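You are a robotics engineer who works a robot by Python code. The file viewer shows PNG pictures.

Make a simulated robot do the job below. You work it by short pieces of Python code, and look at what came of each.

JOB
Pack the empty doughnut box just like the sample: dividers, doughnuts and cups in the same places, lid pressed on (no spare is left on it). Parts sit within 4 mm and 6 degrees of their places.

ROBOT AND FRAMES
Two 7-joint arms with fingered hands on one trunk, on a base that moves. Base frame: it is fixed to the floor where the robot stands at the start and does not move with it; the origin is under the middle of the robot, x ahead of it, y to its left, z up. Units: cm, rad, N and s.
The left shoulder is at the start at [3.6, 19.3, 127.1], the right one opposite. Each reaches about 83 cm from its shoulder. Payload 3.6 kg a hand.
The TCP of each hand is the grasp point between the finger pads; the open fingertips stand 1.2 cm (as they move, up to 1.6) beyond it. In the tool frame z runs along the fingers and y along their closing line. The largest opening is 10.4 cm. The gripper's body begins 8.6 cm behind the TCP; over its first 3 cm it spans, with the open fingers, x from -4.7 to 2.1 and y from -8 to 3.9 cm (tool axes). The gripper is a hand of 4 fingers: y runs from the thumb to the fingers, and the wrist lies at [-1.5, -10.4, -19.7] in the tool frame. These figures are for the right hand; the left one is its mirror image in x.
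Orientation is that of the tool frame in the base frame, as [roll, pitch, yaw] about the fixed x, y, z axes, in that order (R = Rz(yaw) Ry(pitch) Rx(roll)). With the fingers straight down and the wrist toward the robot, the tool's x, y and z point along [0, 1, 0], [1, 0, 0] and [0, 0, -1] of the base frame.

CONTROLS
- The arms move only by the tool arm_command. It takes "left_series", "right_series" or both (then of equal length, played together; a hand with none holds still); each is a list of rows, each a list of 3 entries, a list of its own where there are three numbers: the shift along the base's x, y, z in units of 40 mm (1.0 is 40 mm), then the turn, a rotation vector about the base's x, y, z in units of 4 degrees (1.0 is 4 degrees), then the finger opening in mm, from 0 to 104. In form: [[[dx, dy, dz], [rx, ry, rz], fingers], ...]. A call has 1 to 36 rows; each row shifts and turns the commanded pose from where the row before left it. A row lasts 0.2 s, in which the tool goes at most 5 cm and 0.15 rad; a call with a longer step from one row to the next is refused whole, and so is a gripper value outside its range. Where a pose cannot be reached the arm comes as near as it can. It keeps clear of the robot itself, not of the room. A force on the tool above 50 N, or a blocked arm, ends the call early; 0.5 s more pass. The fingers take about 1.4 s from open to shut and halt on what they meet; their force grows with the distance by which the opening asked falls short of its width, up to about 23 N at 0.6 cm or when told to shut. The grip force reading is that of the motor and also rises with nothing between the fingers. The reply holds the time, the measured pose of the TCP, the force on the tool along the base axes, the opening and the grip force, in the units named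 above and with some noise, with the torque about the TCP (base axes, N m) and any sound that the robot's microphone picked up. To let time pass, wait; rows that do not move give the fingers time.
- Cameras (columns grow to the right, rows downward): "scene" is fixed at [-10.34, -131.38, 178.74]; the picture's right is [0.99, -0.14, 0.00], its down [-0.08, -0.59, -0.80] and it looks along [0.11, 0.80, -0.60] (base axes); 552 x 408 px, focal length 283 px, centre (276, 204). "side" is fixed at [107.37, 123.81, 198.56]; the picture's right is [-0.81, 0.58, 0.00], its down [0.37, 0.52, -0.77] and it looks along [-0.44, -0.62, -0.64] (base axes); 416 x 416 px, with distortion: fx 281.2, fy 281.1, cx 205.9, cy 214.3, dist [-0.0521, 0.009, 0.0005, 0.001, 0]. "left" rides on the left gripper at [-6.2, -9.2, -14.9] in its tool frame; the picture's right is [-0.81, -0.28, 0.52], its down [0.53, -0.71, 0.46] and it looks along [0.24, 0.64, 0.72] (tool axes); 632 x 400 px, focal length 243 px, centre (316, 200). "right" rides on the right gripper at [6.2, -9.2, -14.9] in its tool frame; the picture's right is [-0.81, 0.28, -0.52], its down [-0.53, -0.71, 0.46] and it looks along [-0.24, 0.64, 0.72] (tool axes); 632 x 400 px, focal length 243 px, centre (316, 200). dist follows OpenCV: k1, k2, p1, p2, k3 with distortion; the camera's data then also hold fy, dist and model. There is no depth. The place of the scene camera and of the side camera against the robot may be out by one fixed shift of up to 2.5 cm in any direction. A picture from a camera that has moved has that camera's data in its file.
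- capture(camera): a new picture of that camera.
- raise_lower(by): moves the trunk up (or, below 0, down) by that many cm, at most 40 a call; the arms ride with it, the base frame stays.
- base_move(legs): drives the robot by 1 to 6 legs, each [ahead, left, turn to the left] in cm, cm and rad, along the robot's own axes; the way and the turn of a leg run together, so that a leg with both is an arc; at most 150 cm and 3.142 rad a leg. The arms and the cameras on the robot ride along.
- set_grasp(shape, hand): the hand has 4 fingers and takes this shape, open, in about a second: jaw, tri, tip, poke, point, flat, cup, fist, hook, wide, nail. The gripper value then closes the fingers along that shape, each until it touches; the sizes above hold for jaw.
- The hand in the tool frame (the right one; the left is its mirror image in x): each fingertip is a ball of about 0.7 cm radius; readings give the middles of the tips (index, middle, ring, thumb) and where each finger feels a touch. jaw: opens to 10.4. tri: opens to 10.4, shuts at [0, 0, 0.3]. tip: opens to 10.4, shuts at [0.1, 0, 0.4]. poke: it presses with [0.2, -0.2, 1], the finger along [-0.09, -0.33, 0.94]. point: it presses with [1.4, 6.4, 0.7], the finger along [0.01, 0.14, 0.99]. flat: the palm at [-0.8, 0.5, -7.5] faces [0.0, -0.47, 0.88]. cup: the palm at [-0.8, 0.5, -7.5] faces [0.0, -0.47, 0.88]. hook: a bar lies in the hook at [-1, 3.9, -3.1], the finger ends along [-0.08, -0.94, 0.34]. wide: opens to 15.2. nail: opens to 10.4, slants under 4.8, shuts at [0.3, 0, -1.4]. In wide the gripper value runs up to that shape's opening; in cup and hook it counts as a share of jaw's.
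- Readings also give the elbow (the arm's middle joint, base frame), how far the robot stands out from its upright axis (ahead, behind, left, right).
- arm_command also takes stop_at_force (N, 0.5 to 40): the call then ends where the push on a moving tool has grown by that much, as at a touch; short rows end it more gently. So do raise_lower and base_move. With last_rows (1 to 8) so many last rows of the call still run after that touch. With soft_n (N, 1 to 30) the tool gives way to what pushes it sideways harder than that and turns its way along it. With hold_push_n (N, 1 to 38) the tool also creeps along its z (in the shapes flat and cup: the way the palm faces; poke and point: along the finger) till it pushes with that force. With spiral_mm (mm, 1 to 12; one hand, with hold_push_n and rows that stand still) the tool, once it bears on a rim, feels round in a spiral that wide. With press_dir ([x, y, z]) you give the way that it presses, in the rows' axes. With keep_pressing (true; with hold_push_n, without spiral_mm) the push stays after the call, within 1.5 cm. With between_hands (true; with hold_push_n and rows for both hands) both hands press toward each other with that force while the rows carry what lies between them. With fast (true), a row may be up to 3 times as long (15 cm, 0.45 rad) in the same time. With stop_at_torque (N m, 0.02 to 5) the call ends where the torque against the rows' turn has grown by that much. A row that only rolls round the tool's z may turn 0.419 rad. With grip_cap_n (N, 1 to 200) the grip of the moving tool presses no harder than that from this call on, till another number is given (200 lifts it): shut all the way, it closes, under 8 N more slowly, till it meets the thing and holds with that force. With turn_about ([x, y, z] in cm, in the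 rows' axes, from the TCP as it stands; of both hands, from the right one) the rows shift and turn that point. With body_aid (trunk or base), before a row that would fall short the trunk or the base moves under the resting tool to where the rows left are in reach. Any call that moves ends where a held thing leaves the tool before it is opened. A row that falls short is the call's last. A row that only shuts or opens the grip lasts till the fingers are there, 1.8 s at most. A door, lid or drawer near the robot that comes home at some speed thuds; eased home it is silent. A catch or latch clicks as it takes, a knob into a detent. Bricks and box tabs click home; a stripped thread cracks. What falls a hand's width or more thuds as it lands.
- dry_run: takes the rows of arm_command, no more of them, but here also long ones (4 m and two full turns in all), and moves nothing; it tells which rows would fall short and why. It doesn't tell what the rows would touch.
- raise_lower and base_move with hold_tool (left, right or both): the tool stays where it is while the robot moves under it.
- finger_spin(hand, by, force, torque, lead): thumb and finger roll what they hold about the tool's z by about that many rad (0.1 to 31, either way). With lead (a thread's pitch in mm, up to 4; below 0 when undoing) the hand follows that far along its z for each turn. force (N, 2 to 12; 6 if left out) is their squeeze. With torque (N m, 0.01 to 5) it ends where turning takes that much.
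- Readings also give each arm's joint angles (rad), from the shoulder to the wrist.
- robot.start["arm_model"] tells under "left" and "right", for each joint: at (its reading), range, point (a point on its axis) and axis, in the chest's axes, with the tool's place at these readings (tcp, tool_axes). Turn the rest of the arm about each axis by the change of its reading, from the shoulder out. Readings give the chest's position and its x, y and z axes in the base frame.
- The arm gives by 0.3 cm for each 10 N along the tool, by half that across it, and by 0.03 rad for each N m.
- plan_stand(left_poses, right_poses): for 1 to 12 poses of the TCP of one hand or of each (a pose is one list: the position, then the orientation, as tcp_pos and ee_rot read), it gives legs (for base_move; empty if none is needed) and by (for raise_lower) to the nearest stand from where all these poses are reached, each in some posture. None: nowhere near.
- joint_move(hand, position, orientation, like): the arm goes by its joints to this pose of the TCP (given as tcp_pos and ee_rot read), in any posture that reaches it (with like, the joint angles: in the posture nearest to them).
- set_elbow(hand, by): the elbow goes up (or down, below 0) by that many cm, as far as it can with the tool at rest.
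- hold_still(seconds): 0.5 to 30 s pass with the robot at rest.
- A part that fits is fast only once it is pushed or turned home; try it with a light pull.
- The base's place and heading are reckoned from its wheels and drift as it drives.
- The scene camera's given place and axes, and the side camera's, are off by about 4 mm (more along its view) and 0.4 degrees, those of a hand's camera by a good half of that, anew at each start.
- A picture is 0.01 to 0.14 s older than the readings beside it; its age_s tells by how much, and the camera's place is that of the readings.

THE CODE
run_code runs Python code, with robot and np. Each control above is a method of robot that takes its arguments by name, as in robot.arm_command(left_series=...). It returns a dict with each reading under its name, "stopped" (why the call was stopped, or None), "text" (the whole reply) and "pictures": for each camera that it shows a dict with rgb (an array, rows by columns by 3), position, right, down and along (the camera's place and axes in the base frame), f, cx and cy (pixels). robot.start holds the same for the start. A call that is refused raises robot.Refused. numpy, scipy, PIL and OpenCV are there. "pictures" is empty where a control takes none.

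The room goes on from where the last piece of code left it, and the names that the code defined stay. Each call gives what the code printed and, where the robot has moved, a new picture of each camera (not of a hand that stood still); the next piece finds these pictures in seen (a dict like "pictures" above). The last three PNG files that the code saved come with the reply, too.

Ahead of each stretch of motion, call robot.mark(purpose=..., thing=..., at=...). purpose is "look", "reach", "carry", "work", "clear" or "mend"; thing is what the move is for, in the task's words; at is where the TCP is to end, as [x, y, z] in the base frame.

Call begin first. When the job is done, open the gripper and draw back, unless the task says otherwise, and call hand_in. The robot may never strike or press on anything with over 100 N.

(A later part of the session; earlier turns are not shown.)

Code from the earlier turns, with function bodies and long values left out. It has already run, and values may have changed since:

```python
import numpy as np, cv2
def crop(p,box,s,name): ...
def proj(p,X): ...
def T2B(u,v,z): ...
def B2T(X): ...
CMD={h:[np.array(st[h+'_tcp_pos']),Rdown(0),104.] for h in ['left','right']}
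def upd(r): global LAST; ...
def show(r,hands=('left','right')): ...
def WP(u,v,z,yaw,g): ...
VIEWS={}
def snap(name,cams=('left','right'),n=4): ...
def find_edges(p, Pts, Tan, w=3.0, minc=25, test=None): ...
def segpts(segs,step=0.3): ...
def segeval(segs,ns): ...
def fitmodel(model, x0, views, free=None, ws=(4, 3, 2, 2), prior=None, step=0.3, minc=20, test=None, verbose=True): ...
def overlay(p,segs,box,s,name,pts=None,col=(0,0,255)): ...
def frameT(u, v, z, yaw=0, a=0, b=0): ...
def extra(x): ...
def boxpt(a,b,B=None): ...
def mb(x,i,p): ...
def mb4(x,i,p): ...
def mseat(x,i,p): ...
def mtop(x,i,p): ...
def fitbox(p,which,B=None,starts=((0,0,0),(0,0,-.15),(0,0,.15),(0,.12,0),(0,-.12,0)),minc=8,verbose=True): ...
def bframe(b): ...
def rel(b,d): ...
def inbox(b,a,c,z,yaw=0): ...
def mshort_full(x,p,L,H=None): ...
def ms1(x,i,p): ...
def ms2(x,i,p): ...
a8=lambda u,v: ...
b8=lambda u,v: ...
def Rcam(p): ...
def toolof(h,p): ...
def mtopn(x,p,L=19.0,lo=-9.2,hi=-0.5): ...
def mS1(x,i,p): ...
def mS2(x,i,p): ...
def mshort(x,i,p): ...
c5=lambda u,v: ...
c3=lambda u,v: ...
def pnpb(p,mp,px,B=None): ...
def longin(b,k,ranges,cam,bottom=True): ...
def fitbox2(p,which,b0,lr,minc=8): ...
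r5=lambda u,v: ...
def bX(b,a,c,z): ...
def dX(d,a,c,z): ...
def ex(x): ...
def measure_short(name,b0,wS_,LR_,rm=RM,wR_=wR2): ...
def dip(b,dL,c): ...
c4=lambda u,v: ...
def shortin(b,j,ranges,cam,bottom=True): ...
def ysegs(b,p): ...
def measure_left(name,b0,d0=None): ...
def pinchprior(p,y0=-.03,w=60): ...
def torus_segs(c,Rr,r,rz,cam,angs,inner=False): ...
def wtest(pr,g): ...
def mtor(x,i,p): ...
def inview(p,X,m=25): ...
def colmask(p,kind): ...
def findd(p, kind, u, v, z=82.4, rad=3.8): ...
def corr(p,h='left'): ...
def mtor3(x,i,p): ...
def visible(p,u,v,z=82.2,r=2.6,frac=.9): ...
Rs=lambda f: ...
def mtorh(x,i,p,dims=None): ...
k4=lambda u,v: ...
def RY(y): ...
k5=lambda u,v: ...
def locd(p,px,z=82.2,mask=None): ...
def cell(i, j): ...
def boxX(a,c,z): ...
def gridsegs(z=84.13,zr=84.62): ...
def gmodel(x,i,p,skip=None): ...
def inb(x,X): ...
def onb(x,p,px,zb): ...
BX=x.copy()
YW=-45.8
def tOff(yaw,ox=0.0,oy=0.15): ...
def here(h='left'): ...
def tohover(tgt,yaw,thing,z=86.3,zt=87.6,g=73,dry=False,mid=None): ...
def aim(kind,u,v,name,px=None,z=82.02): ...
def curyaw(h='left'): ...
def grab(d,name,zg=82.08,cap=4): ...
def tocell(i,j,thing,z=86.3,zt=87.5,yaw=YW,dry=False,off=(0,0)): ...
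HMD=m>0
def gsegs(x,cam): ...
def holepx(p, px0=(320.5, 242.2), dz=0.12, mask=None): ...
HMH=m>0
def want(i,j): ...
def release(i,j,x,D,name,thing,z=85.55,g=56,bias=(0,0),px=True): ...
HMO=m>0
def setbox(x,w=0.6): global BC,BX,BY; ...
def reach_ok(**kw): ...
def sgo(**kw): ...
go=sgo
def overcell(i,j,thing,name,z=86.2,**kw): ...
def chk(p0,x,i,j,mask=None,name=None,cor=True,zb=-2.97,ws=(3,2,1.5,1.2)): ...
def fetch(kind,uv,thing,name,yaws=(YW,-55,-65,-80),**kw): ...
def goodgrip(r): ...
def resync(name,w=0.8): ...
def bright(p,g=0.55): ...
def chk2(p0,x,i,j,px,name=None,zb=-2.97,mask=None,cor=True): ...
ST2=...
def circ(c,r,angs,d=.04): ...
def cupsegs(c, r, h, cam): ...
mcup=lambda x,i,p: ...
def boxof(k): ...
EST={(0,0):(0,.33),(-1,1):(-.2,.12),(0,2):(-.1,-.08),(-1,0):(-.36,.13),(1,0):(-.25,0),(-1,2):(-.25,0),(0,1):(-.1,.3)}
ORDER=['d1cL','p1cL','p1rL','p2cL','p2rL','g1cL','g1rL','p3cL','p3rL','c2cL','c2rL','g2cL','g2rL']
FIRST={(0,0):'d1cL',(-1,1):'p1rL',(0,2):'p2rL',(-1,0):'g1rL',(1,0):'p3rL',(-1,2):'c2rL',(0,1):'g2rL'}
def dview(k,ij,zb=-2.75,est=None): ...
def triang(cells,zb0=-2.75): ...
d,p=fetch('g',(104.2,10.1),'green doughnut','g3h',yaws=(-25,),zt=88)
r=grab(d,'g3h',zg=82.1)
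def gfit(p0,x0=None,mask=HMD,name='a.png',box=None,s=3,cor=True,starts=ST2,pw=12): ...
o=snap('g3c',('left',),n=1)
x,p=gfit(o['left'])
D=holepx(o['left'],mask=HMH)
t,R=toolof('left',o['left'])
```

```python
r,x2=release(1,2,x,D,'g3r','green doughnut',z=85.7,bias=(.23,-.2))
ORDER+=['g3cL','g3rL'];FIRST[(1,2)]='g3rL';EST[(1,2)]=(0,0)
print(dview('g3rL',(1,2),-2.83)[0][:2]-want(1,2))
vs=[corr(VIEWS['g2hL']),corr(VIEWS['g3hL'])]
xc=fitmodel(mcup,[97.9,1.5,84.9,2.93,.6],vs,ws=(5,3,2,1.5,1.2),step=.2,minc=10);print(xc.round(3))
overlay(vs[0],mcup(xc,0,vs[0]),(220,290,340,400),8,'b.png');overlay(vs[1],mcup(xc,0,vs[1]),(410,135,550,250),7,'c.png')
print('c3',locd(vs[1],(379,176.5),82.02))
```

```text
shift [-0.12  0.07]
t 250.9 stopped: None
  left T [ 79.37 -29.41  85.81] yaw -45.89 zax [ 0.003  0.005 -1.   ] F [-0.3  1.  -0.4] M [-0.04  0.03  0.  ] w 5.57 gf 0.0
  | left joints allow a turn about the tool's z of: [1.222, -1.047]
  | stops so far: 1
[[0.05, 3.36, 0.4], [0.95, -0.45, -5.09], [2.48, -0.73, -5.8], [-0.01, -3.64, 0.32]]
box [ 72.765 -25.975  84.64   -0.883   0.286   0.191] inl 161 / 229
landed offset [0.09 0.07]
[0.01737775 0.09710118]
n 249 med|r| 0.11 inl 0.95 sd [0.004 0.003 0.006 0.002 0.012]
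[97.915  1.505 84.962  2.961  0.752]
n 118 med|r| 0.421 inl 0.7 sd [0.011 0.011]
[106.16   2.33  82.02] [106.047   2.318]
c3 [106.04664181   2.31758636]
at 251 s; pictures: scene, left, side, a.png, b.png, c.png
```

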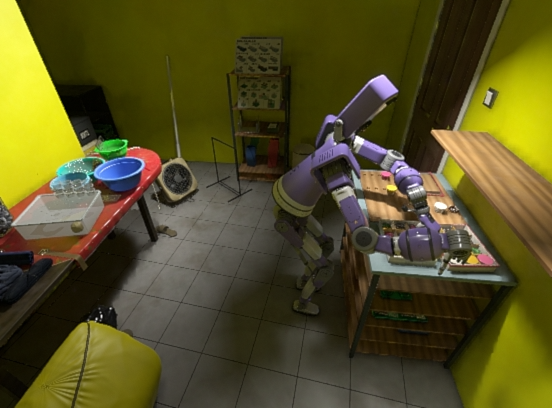

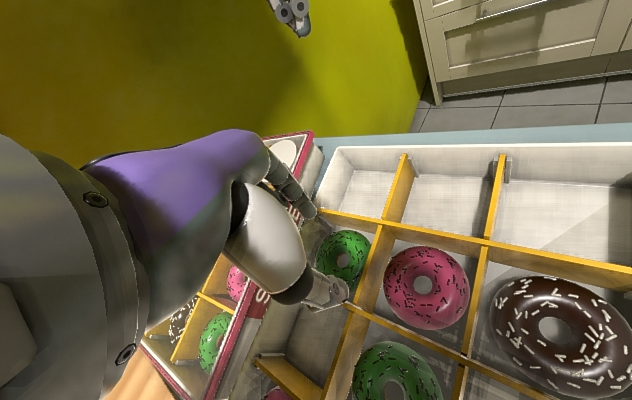

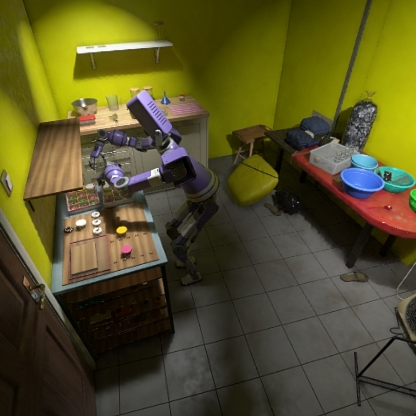

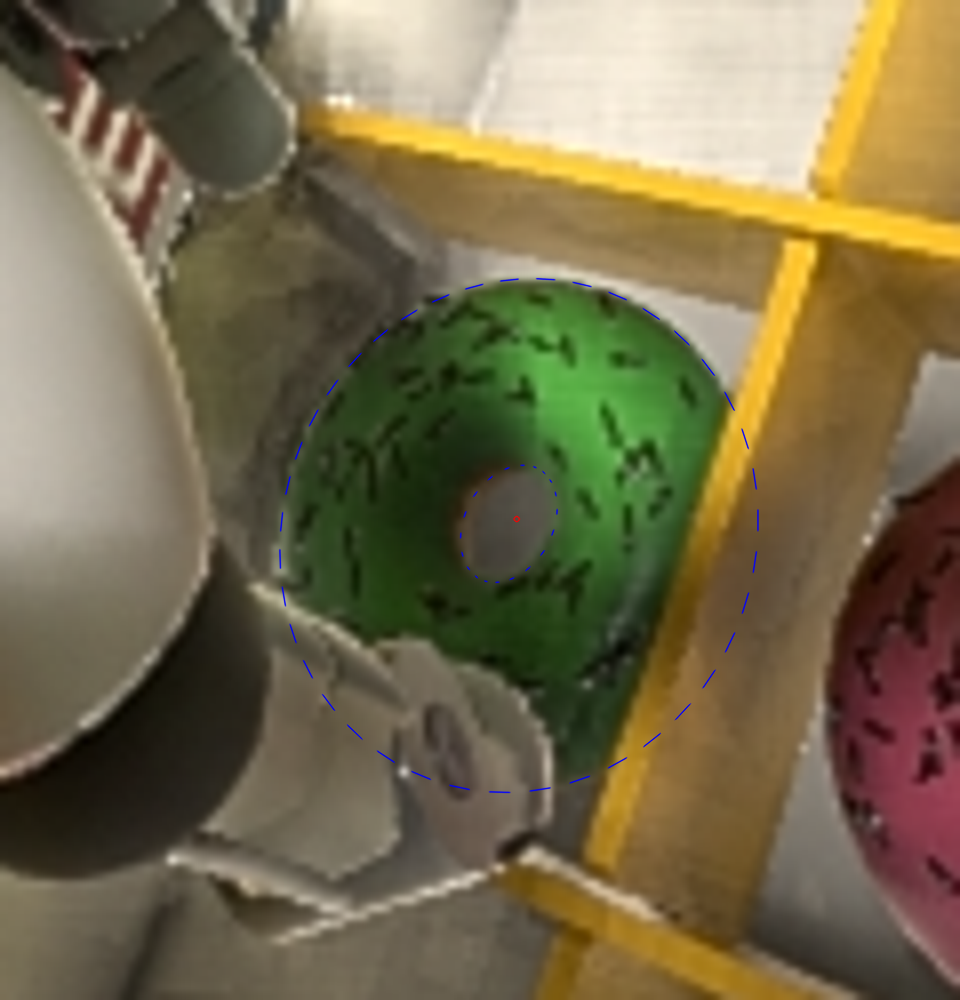

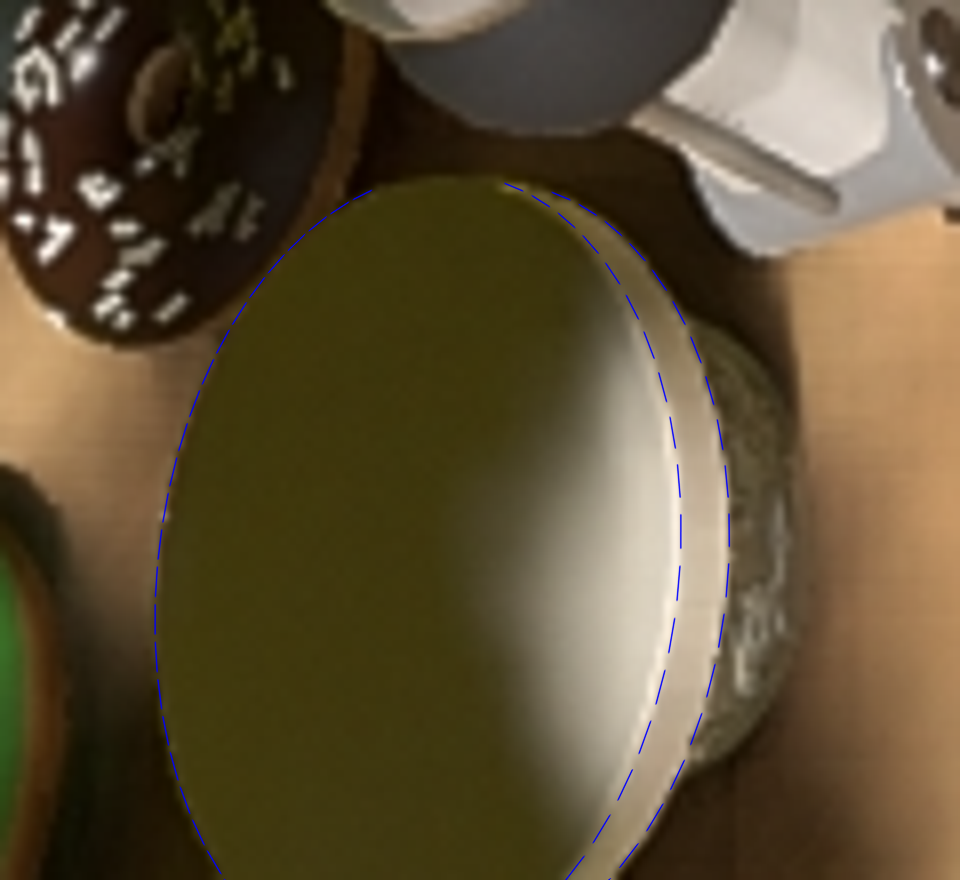

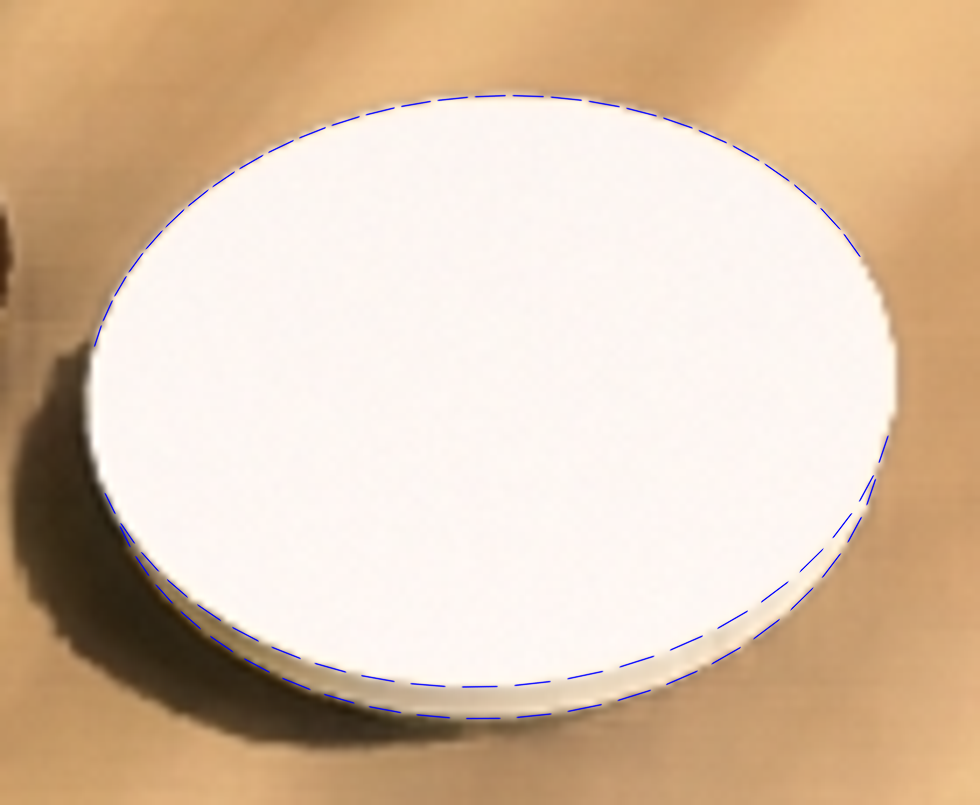

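```python
setbox((x+x2)/2,.4);EST[(1,2)]=(.02,.1)
CR,CH=2.96,.75
def aimcup(uv,name,z=84.96):
    o=snap(name,('left',),n=1);p=corr(o['left']);p['mask']=HMO
    x=fitmodel(mcup,[*uv,z,CR,CH],[p],free=[0,1],ws=(5,3,2),step=.2,minc=10,verbose=False)
    x2=fitmodel(mcup,x,[p],free=[0,1,2],ws=(1.5,1.2),step=.2,minc=10)
    x=fitmodel(mcup,x,[p],free=[0,1],ws=(1.5,1.2),step=.2,minc=10)
    t,R=toolof('left',o['left']);print('fit',x[:2].round(2),'free z',x2[:3].round(2),'tcp by cam',B2T(t).round(2),'cmd',here().round(2))
    q=proj(p,T2B(*x[:3])).astype(int)
    overlay(p,mcup(x,0,p),(q[0]-70,q[1]-70,q[0]+70,q[1]+70),6,'a.png',pts=[T2B(*x[:3])])
    return x[:2],p
yw=-40
r=tohover(np.array([97.915,1.505])-tOff(yw),yw,'white cup',z=87.2,zt=88.3,g=76)
d,p=aimcup((97.915,1.505),'wh')
```

```text
t 254.6 stopped: None
  left T [97.84  1.53 87.2 ] yaw -40.05 zax [-0.    -0.001 -1.   ] F [-0.4  0.5  0.1] M [-0.    0.01 -0.02] w 7.77 gf 0.0
  | left joints allow a turn about the tool's z of: [0.698, -1.92]
  | stops so far: 1
n 90 med|r| 0.133 inl 0.99 sd [0.018 0.013 0.035]
n 90 med|r| 0.182 inl 0.99 sd [0.006 0.009]
fit [97.95  1.39] free z [97.9   1.42 85.06] tcp by cam [97.85  1.48 87.32] cmd [97.8  1.6 87.2]
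at 255 s; pictures: scene, left, side, a.png
```

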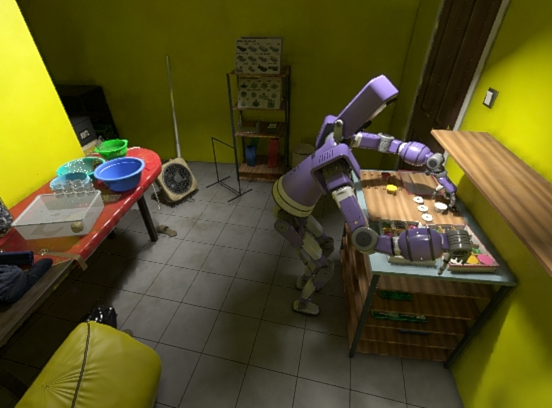

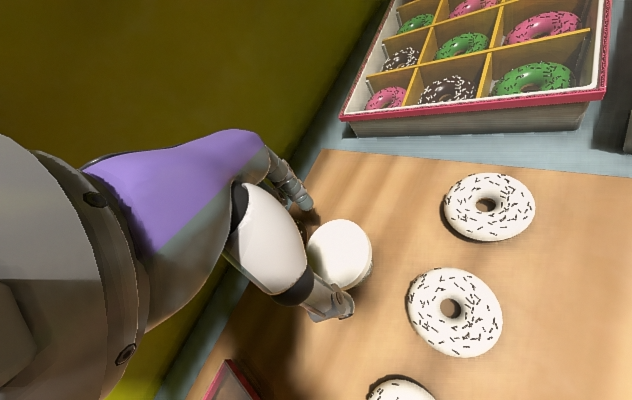

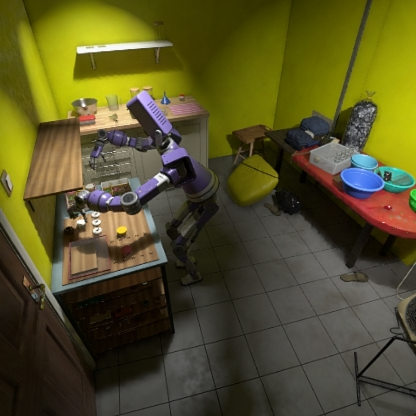

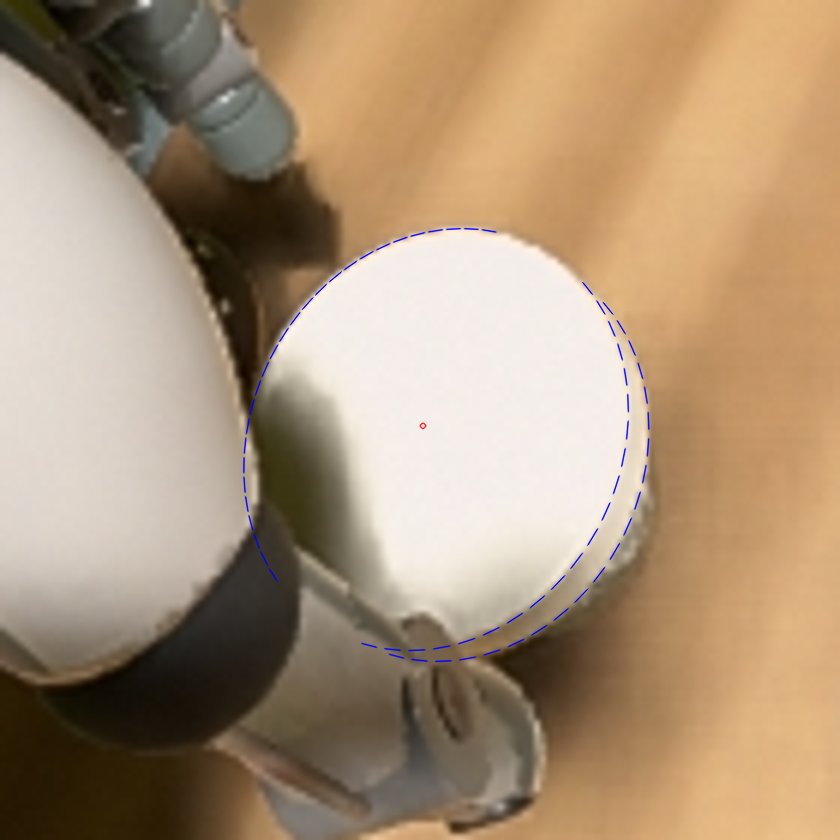

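```python
resync('wh')
r=grab.__wrapped__ if hasattr(grab,'__wrapped__') else None
def grabcup(d,name,zg=84.8,cap=5):
    t,R=toolof('left',VIEWS[name+'L']);yaw=curyaw();g=CMD['left'][2]
    tg=here()[:2]+(d-B2T(t)[:2])-tOff(yaw);print('target',tg.round(2))
    r=go(left=[WP(*tg,86.2,yaw,g),WP(*tg,zg,yaw,g)],vmax=0.7,stop_at_force=2.5,quiet=True)
    if r['stopped']: show(r,['left']);return r
    r=upd(robot.arm_command(left_series=[[[0,0,0],[0,0,0],0]],grip_cap_n=cap));CMD['left'][2]=0
    show(r,['left']);print(r['left_fingertips'])
    return r
r=grabcup(d,'wh')
o=snap('wg',('left',),n=1);crop(o['left'],(250,170,400,320),6,'a.png')
```

```text
resync [ 0.05 -0.1   0.06]
target [97.82  1.54]
t 257.8 stopped: None
  left T [97.77  1.54 84.86] yaw -40.05 zax [-0.    -0.001 -1.   ] F [-0.1 -0.3 -0.5] M [ 0.   -0.01 -0.02] w 5.42 gf 4.5
  | left_touch: [[0.04, 2.69, 0.36], -, -, [-0.19, -3.2, 0.35]]
  | left joints allow a turn about the tool's z of: [0.698, -1.92]
  | stops so far: 1
[[-0.05, 3.17, 0.36], [0.95, -0.39, -4.93], [2.5, -0.69, -5.74], [0.02, -3.83, 0.27]]
at 258 s; pictures: scene, left, side, a.png
```

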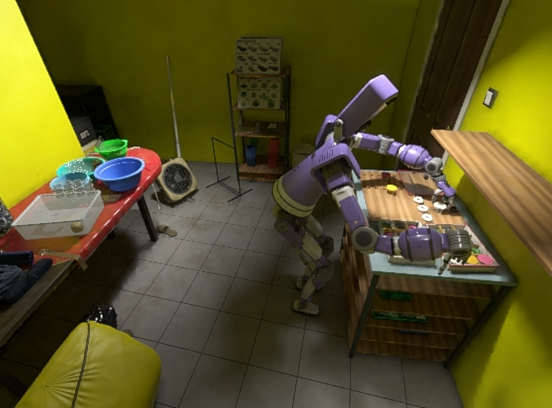

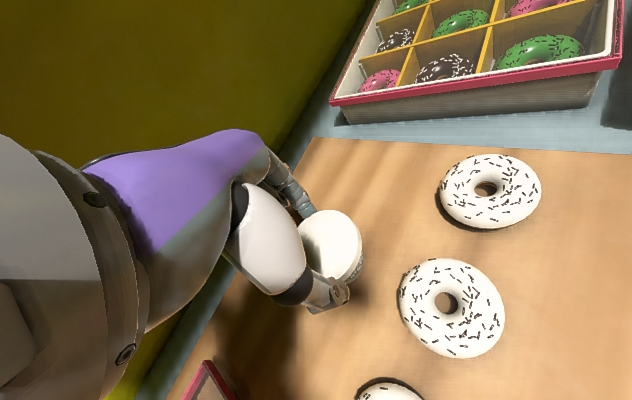

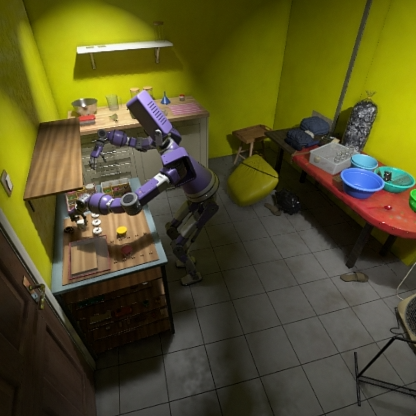

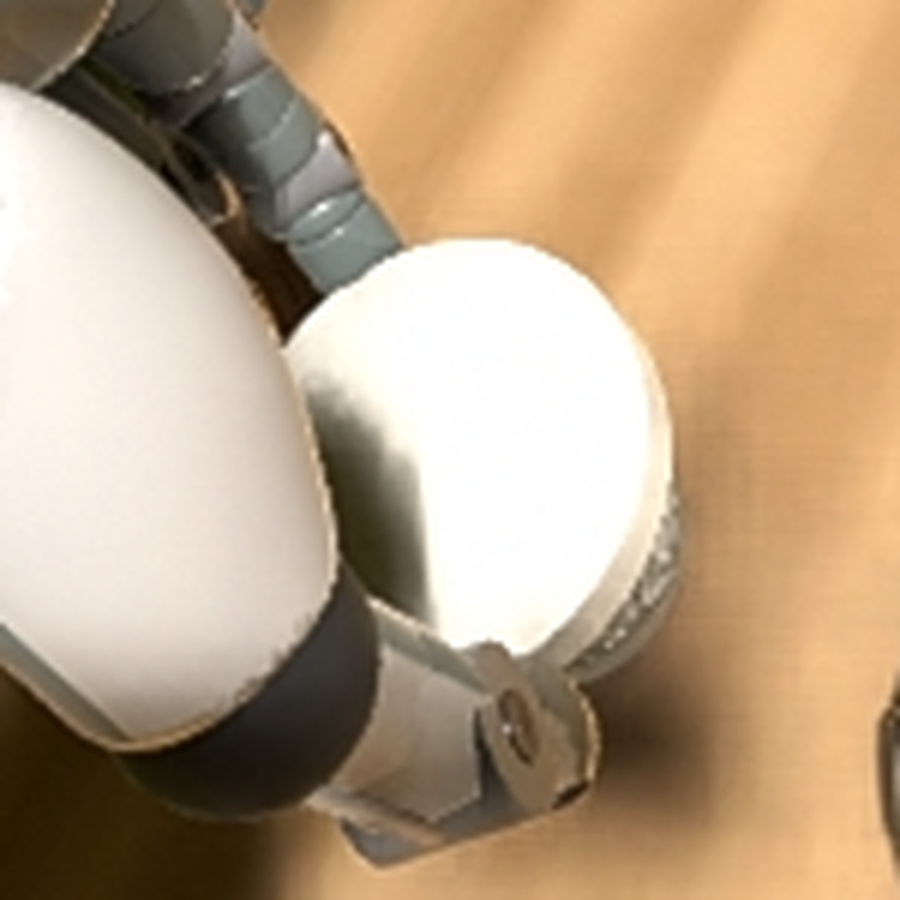

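```python
def heldcup(p0,name='b.png',z0=-0.15):
    t,R=toolof('left',p0);p=corr(p0);p['mask']=HMH
    c0=B2T(t+R@np.array([0,0,z0]))
    x=fitmodel(mcup,[*c0,CR,CH],[p],free=[0,1],ws=(4,3,2),step=.2,minc=8,verbose=False)
    x=fitmodel(mcup,x,[p],free=[0,1,2],ws=(1.5,1.2),step=.2,minc=8)
    D=T2B(*x[:3]);print('cup in tool',(R.T@(D-t)).round(2))
    if name: overlay(p,mcup(x,0,p),(270,185,390,305),7,name)
    return D
D0=heldcup(VIEWS['wgL'],name=None)
def cuptocell(i,j,thing,z=89.0,zt=90.3,yaw=YW,off=(0,0),dry=False):
    tgt=cell(i,j)+np.array(off)
    h=here();d=tgt-h[:2];L=np.linalg.norm(d);e=d/L;y0=curyaw()
    way=[WP(h[0],h[1],h[2]+2.8,y0,0),WP(*(h[:2]+e*2.5),zt-.7,y0+(yaw-y0)*.1,0),WP(*(h[:2]+e*6),zt,y0+(yaw-y0)*.25,0),WP(*(tgt-e*2.5),zt,yaw,0),WP(*tgt,z,yaw,0)]
    if not dry: robot.mark(purpose='carry',thing=thing,at=list(T2B(*tgt,85.6)))
    r=go(left=way,dry=dry,vmax=2.6)
    if not dry: print(r['left_fingertips'])
    return r
r=cuptocell(-1,3,'white cup')
o=snap('wc',n=1)
x,p=gfit(o['left'],s=4)
D=heldcup(o['left']);t,R=toolof('left',o['left'])
print('cup off',(inb(x,D)-np.r_[want(-1,3),0]).round(2),'tcp off',(inb(x,t)-np.r_[want(-1,3),0]).round(2))
crop(o['right'],(0,0,300,250),4,'c.png')
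```

```text
n 58 med|r| 0.164 inl 0.97 sd [0.051 0.026 0.096]
cup in tool [ 0.01 -0.1   0.06]
t 263.2 stopped: None
  left T [ 66.25 -35.65  89.17] yaw -46.12 zax [ 0.005  0.001 -1.   ] F [ 0.6 -1.5 -0.2] M [-0.01  0.01 -0.01] w 5.34 gf 4.8
  | left_touch: [[-0.06, 2.69, 0.4], -, -, [-0.05, -3.16, 0.34]]
  | left joints allow a turn about the tool's z of: [1.571, -0.349]
  | stops so far: 1
[[0.01, 3.12, 0.39], [0.88, -0.42, -5.72], [2.5, -0.58, -6.29], [0.02, -3.83, 0.27]]
box [ 72.693 -26.108  84.664  -0.99    0.059  -0.089] inl 152 / 180
n 58 med|r| 0.114 inl 0.91 sd [0.047 0.029 0.086]
cup in tool [-0.01 -0.24 -0.09]
cup off [-0.06  0.02  4.49] tcp off [ 0.11 -0.14  4.4 ]
at 263 s; pictures: scene, left, side, a.png, b.png, c.png
```

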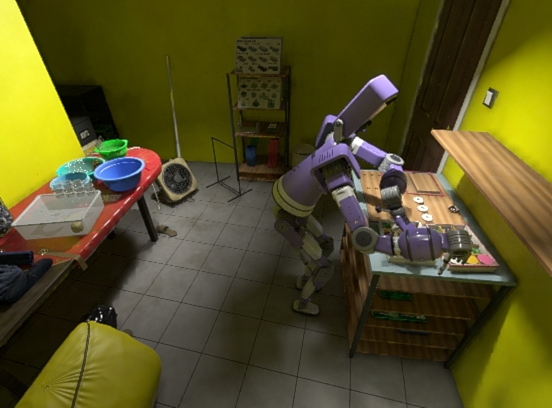

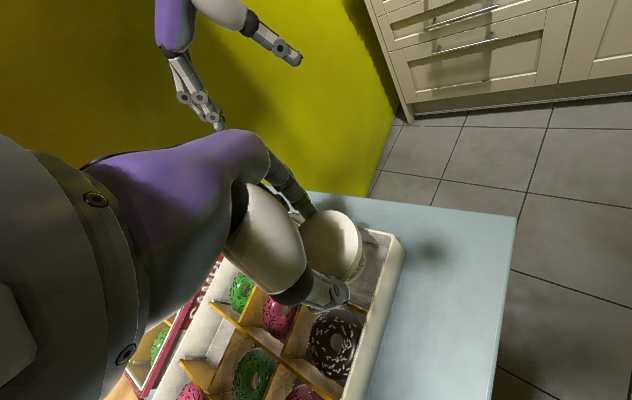

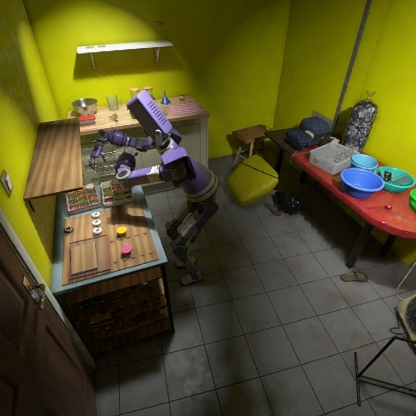

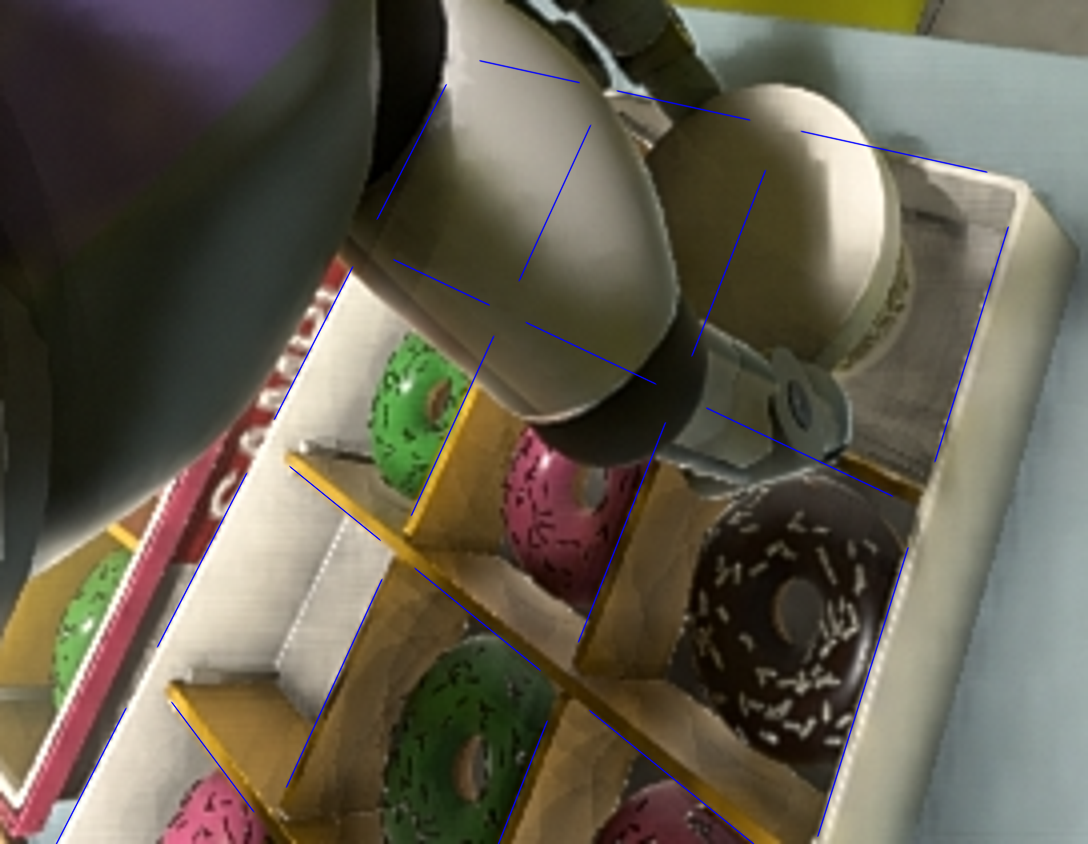

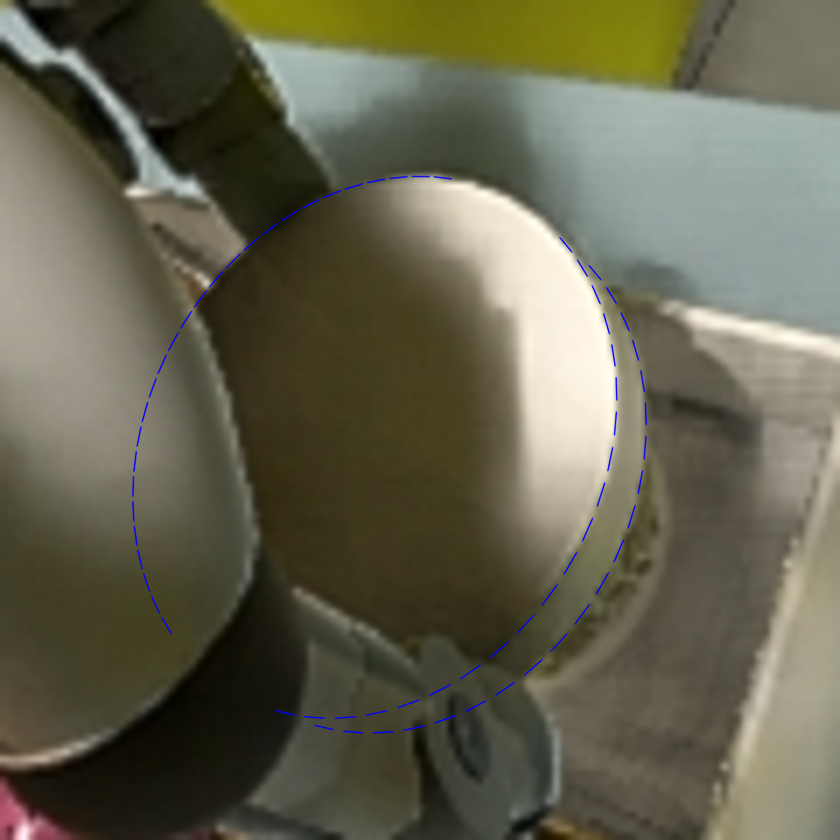

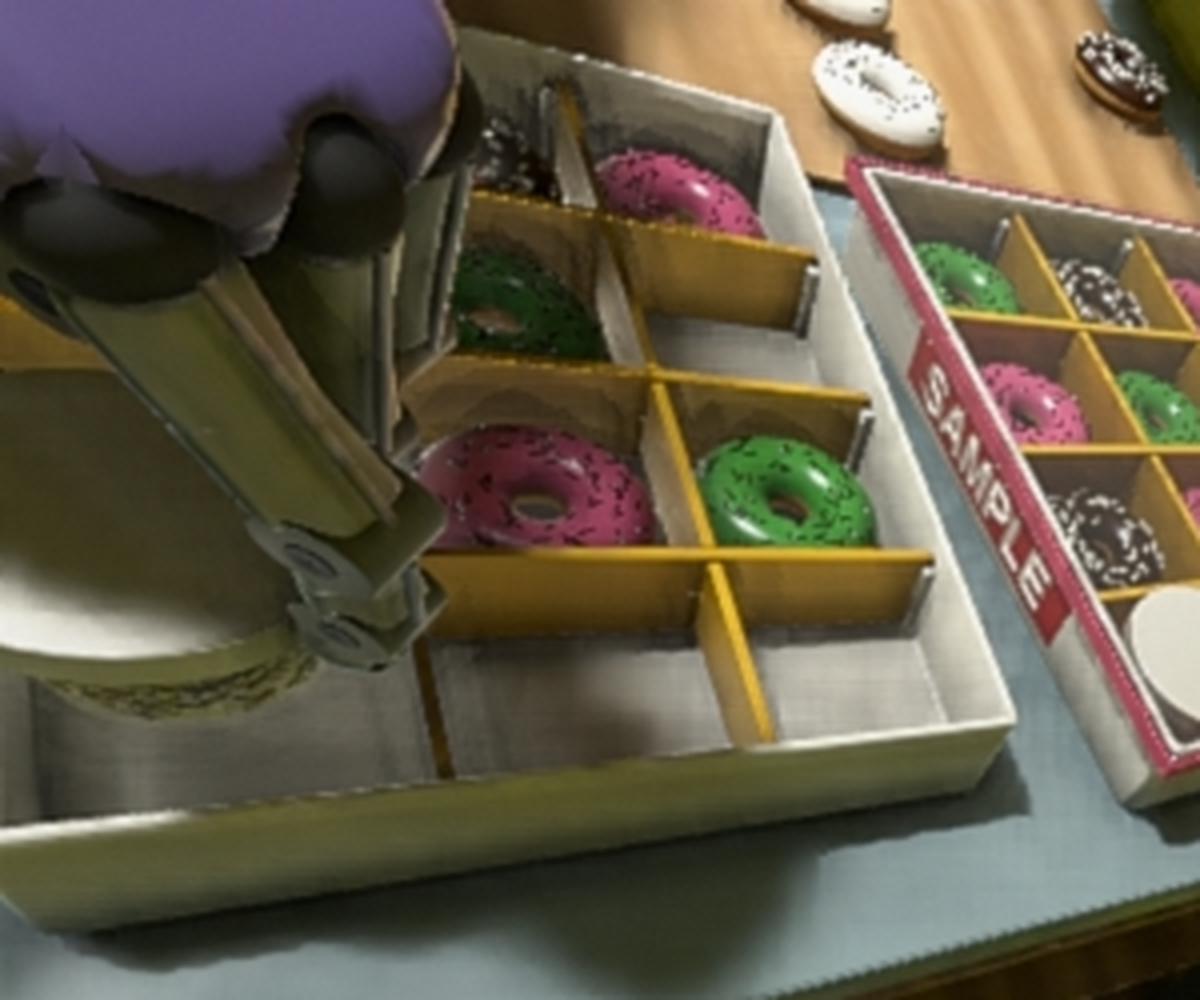

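```python
def lowercup(i,j,x,D,name,z=85.5,aimoff=(0,-.07)):
    e=want(i,j)+np.array(aimoff)-inb(x,D)[:2];tg=here()[:2]+e;yaw=curyaw();print('shift',e.round(2))
    r=go(left=[WP(*tg,88,yaw,0),WP(*tg,z,yaw,0)],vmax=0.6,stop_at_force=2)
    o=snap(name,n=1)
    x,p=gfit(o['left'],x,s=4)
    D=heldcup(o['left']);t,R=toolof('left',o['left'])
    print('cup off',(inb(x,D)-np.r_[want(i,j),0]).round(2),'tcp off',(inb(x,t)-np.r_[want(i,j),0]).round(2))
    crop(o['right'],(0,80,300,250),4,'c.png')
    return r,x,D
r,x,D=lowercup(-1,3,x,D,'wl')
```

```text
shift [ 0.06 -0.09]
t 265.2 stopped: None
  left T [ 66.15 -35.67  85.49] yaw -46.12 zax [ 0.003 -0.    -1.   ] F [ 0.6 -0.6 -0.8] M [-0.01  0.02 -0.02] w 5.34 gf 5.4
  | left_touch: [[0.02, 2.66, 0.43], -, -, [-0.15, -3.29, 0.32]]
  | left joints allow a turn about the tool's z of: [1.396, -0.349]
  | stops so far: 1
box [ 72.681 -26.019  84.777  -0.944   0.025  -0.077] inl 100 / 143
n 37 med|r| 0.091 inl 0.84 sd [0.059 0.034 0.111]
cup in tool [ 0.1   0.1  -0.24]
cup off [ 0.3  -0.13  1.13] tcp off [ 0.16 -0.13  0.89]
at 265 s; pictures: scene, left, side, a.png, b.png, c.png
```

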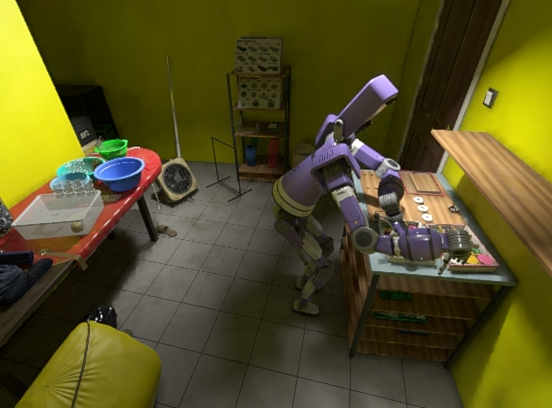

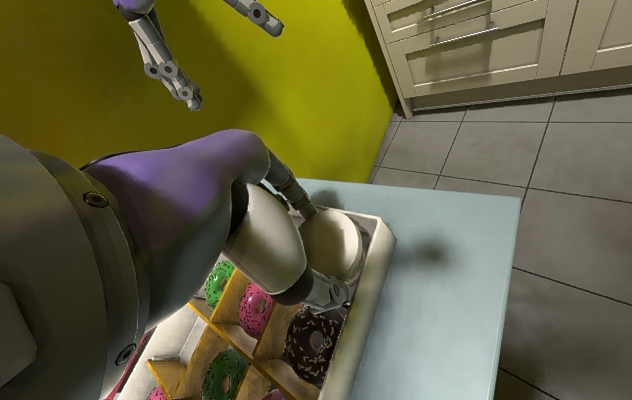

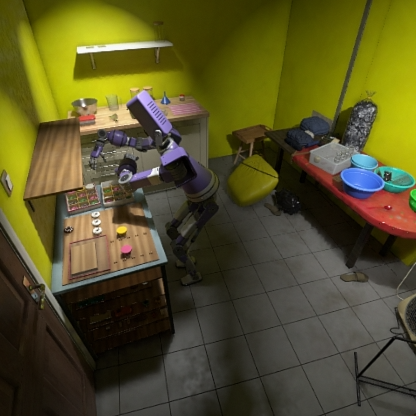

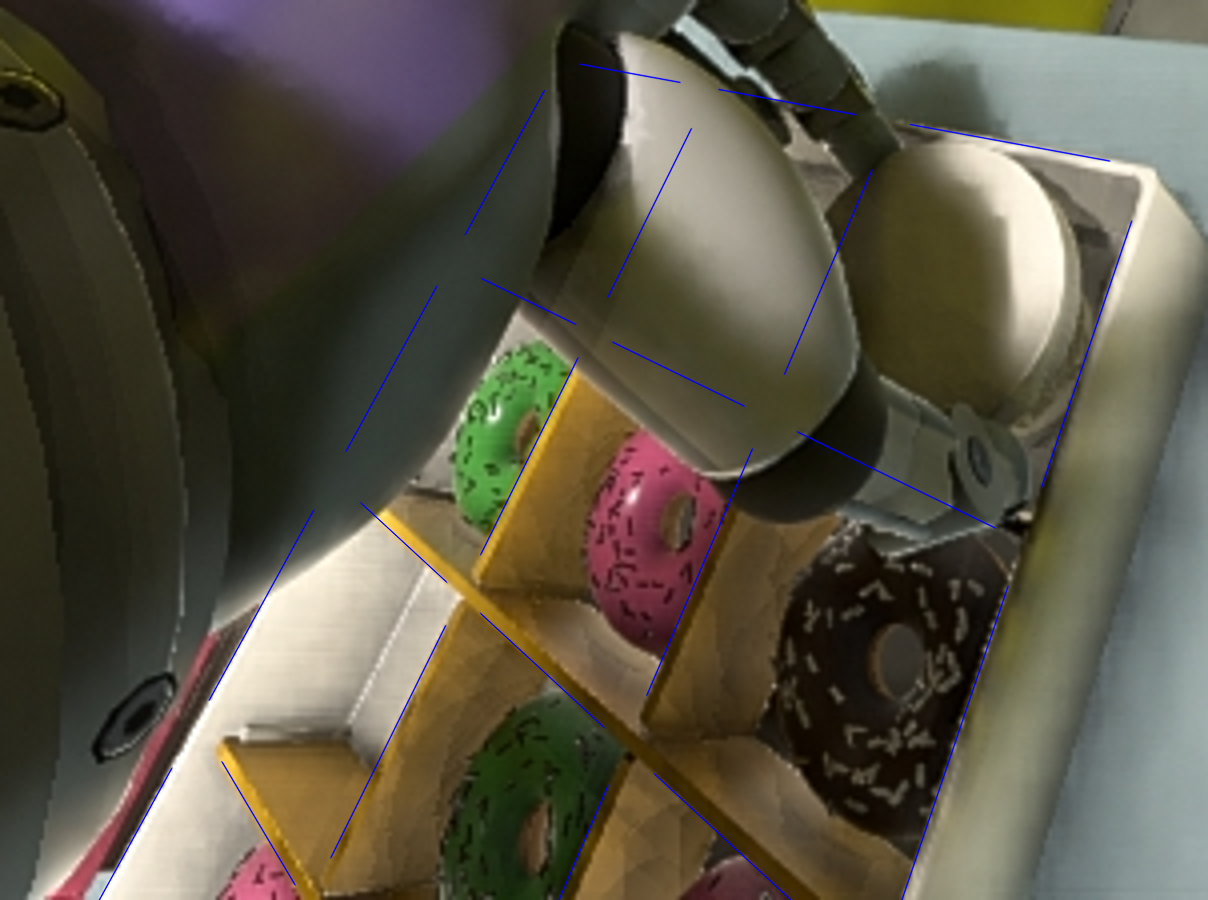

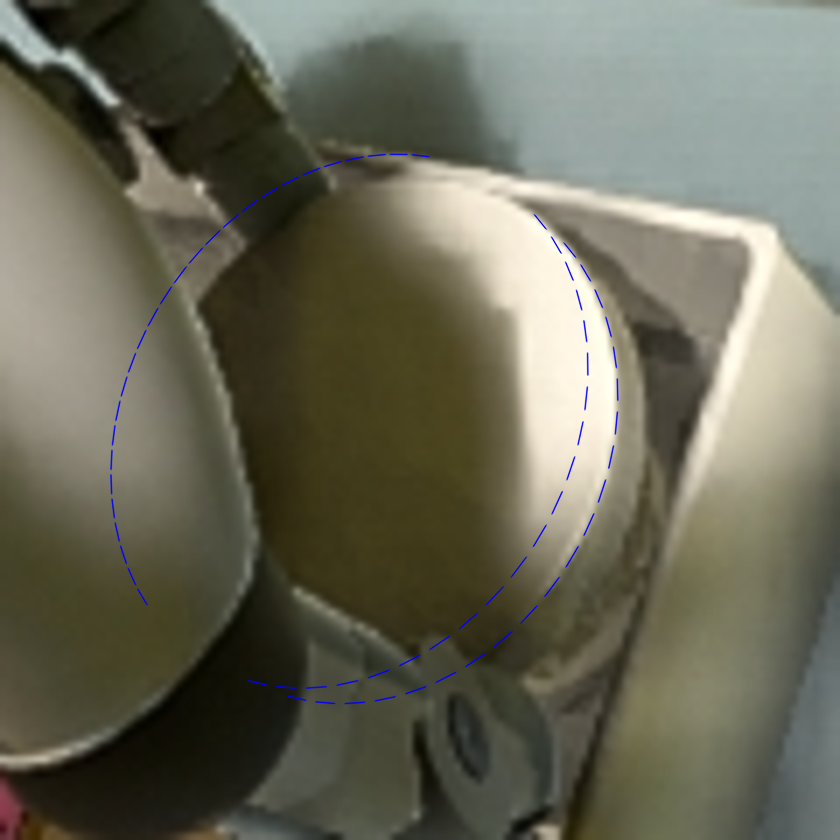

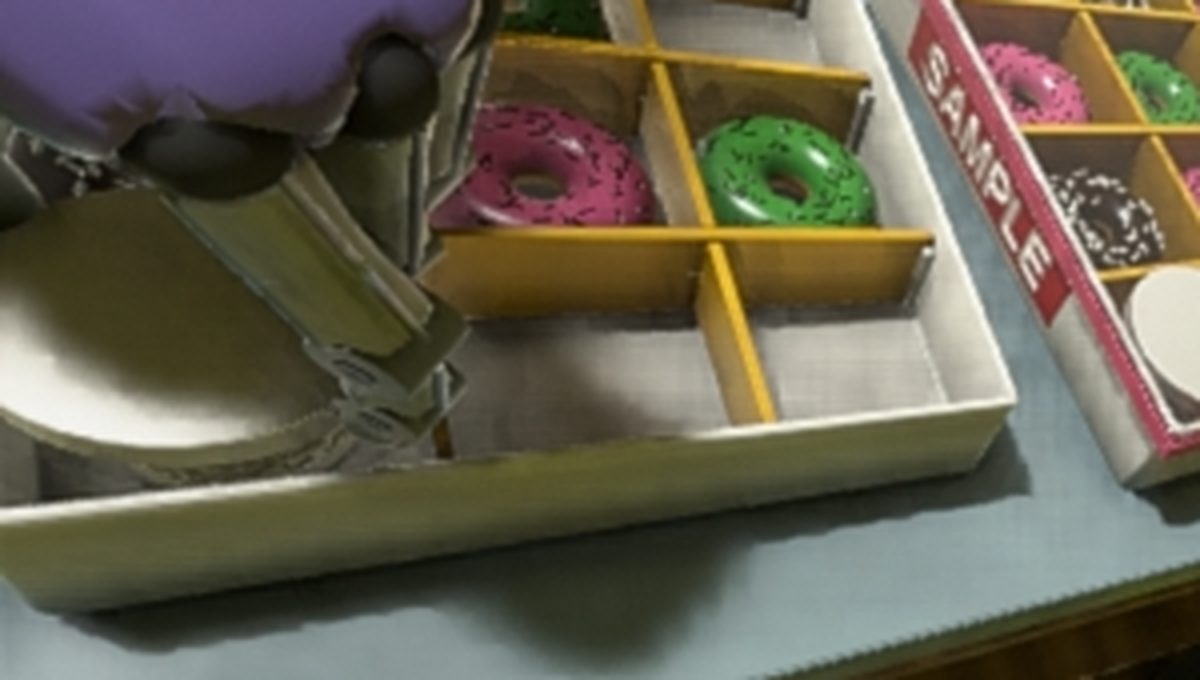

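```python
def cupcheck(name,i,j,x,mask=HMO,f='b.png'):
    p=bright(corr(VIEWS[name]));p['mask']=mask
    o_,R_=frameT(*x[:4],*x[4:6]);best=None
    for da in(-.15,0,.15):
      for dc in(-.15,0,.15):
        for dz in(-.15,.15):
          c0=B2T(o_+R_@np.r_[want(i,j)+(da,dc),dz])
          y=fitmodel(mcup,[*c0,CR,CH],[p],free=[0,1,2],ws=(1.5,1.2),step=.2,minc=6,verbose=False,prior=lambda y:(y[2]-c0[2])*2)
          S_=mcup(y,0,p);Pp,Tt=segeval(S_,segpts(S_,.2));f_,n,ok=find_edges(p,Pp,Tt,1.2,6);sc=((abs(((proj(p,Pp)-f_)*n).sum(1))<.3)&ok).sum()
          if best is None or sc>best[0]: best=(sc,y)
    y=best[1];print('cup',(i,j),'off',(inb(x,T2B(*y[:3]))-np.r_[want(i,j),0]).round(2),'score',best[0])
    q=proj(p,T2B(*y[:3])).astype(int);overlay(p,mcup(y,0,p),(q[0]-65,q[1]-65,q[0]+65,q[1]+65),7,f)
def dropcup(i,j,x,name,thing,sh=(0,0,0),g=60):
    robot.mark(purpose='clear',thing=thing,at=list(CMD['left'][0]))
    rows=[]
    if np.any(sh):
        dB=T2B(*sh);rows+=[[list(dB/4),[0,0,0],0],[[0,0,0],[0,0,0],0]];CMD['left'][0]=CMD['left'][0]+dB
    r=upd(robot.arm_command(left_series=rows+[[[0,0,0],[0,0,0],g]]));CMD['left'][2]=g
    show(r,['left']);print(r['left_fingertips'])
    o=snap(name,n=1);x2,p=gfit(o['left'],x,name=None)
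    cupcheck(name+'L',i,j,x2);crop(o['right'],(0,80,300,250),4,'c.png')
    return r,x2
r,x2=dropcup(-1,3,x,'wr','white cup',sh=(0,-.1,0))
```

```text
t 266.6 stopped: None
  left T [ 66.24 -35.83  85.49] yaw -46.12 zax [ 0.005 -0.002 -1.   ] F [ 1.2 -0.5  0.6] M [-0.01  0.02 -0.01] w 6.0 gf 0.0
  | left_touch: [-, -, -, [-0.32, -4.48, 1.14]]
  | left joints allow a turn about the tool's z of: [1.396, -0.349]
  | stops so far: 1
[[-0.07, 3.37, 0.39], [0.88, -0.42, -5.72], [2.5, -0.58, -6.29], [0.05, -4.01, 0.25]]
box [ 72.587 -26.02   84.541  -1.044   0.039  -0.038] inl 102 / 139
cup (-1, 3) off [ 0.23  0.01 -0.18] score 56
at 267 s; pictures: scene, left, side, b.png, c.png
```

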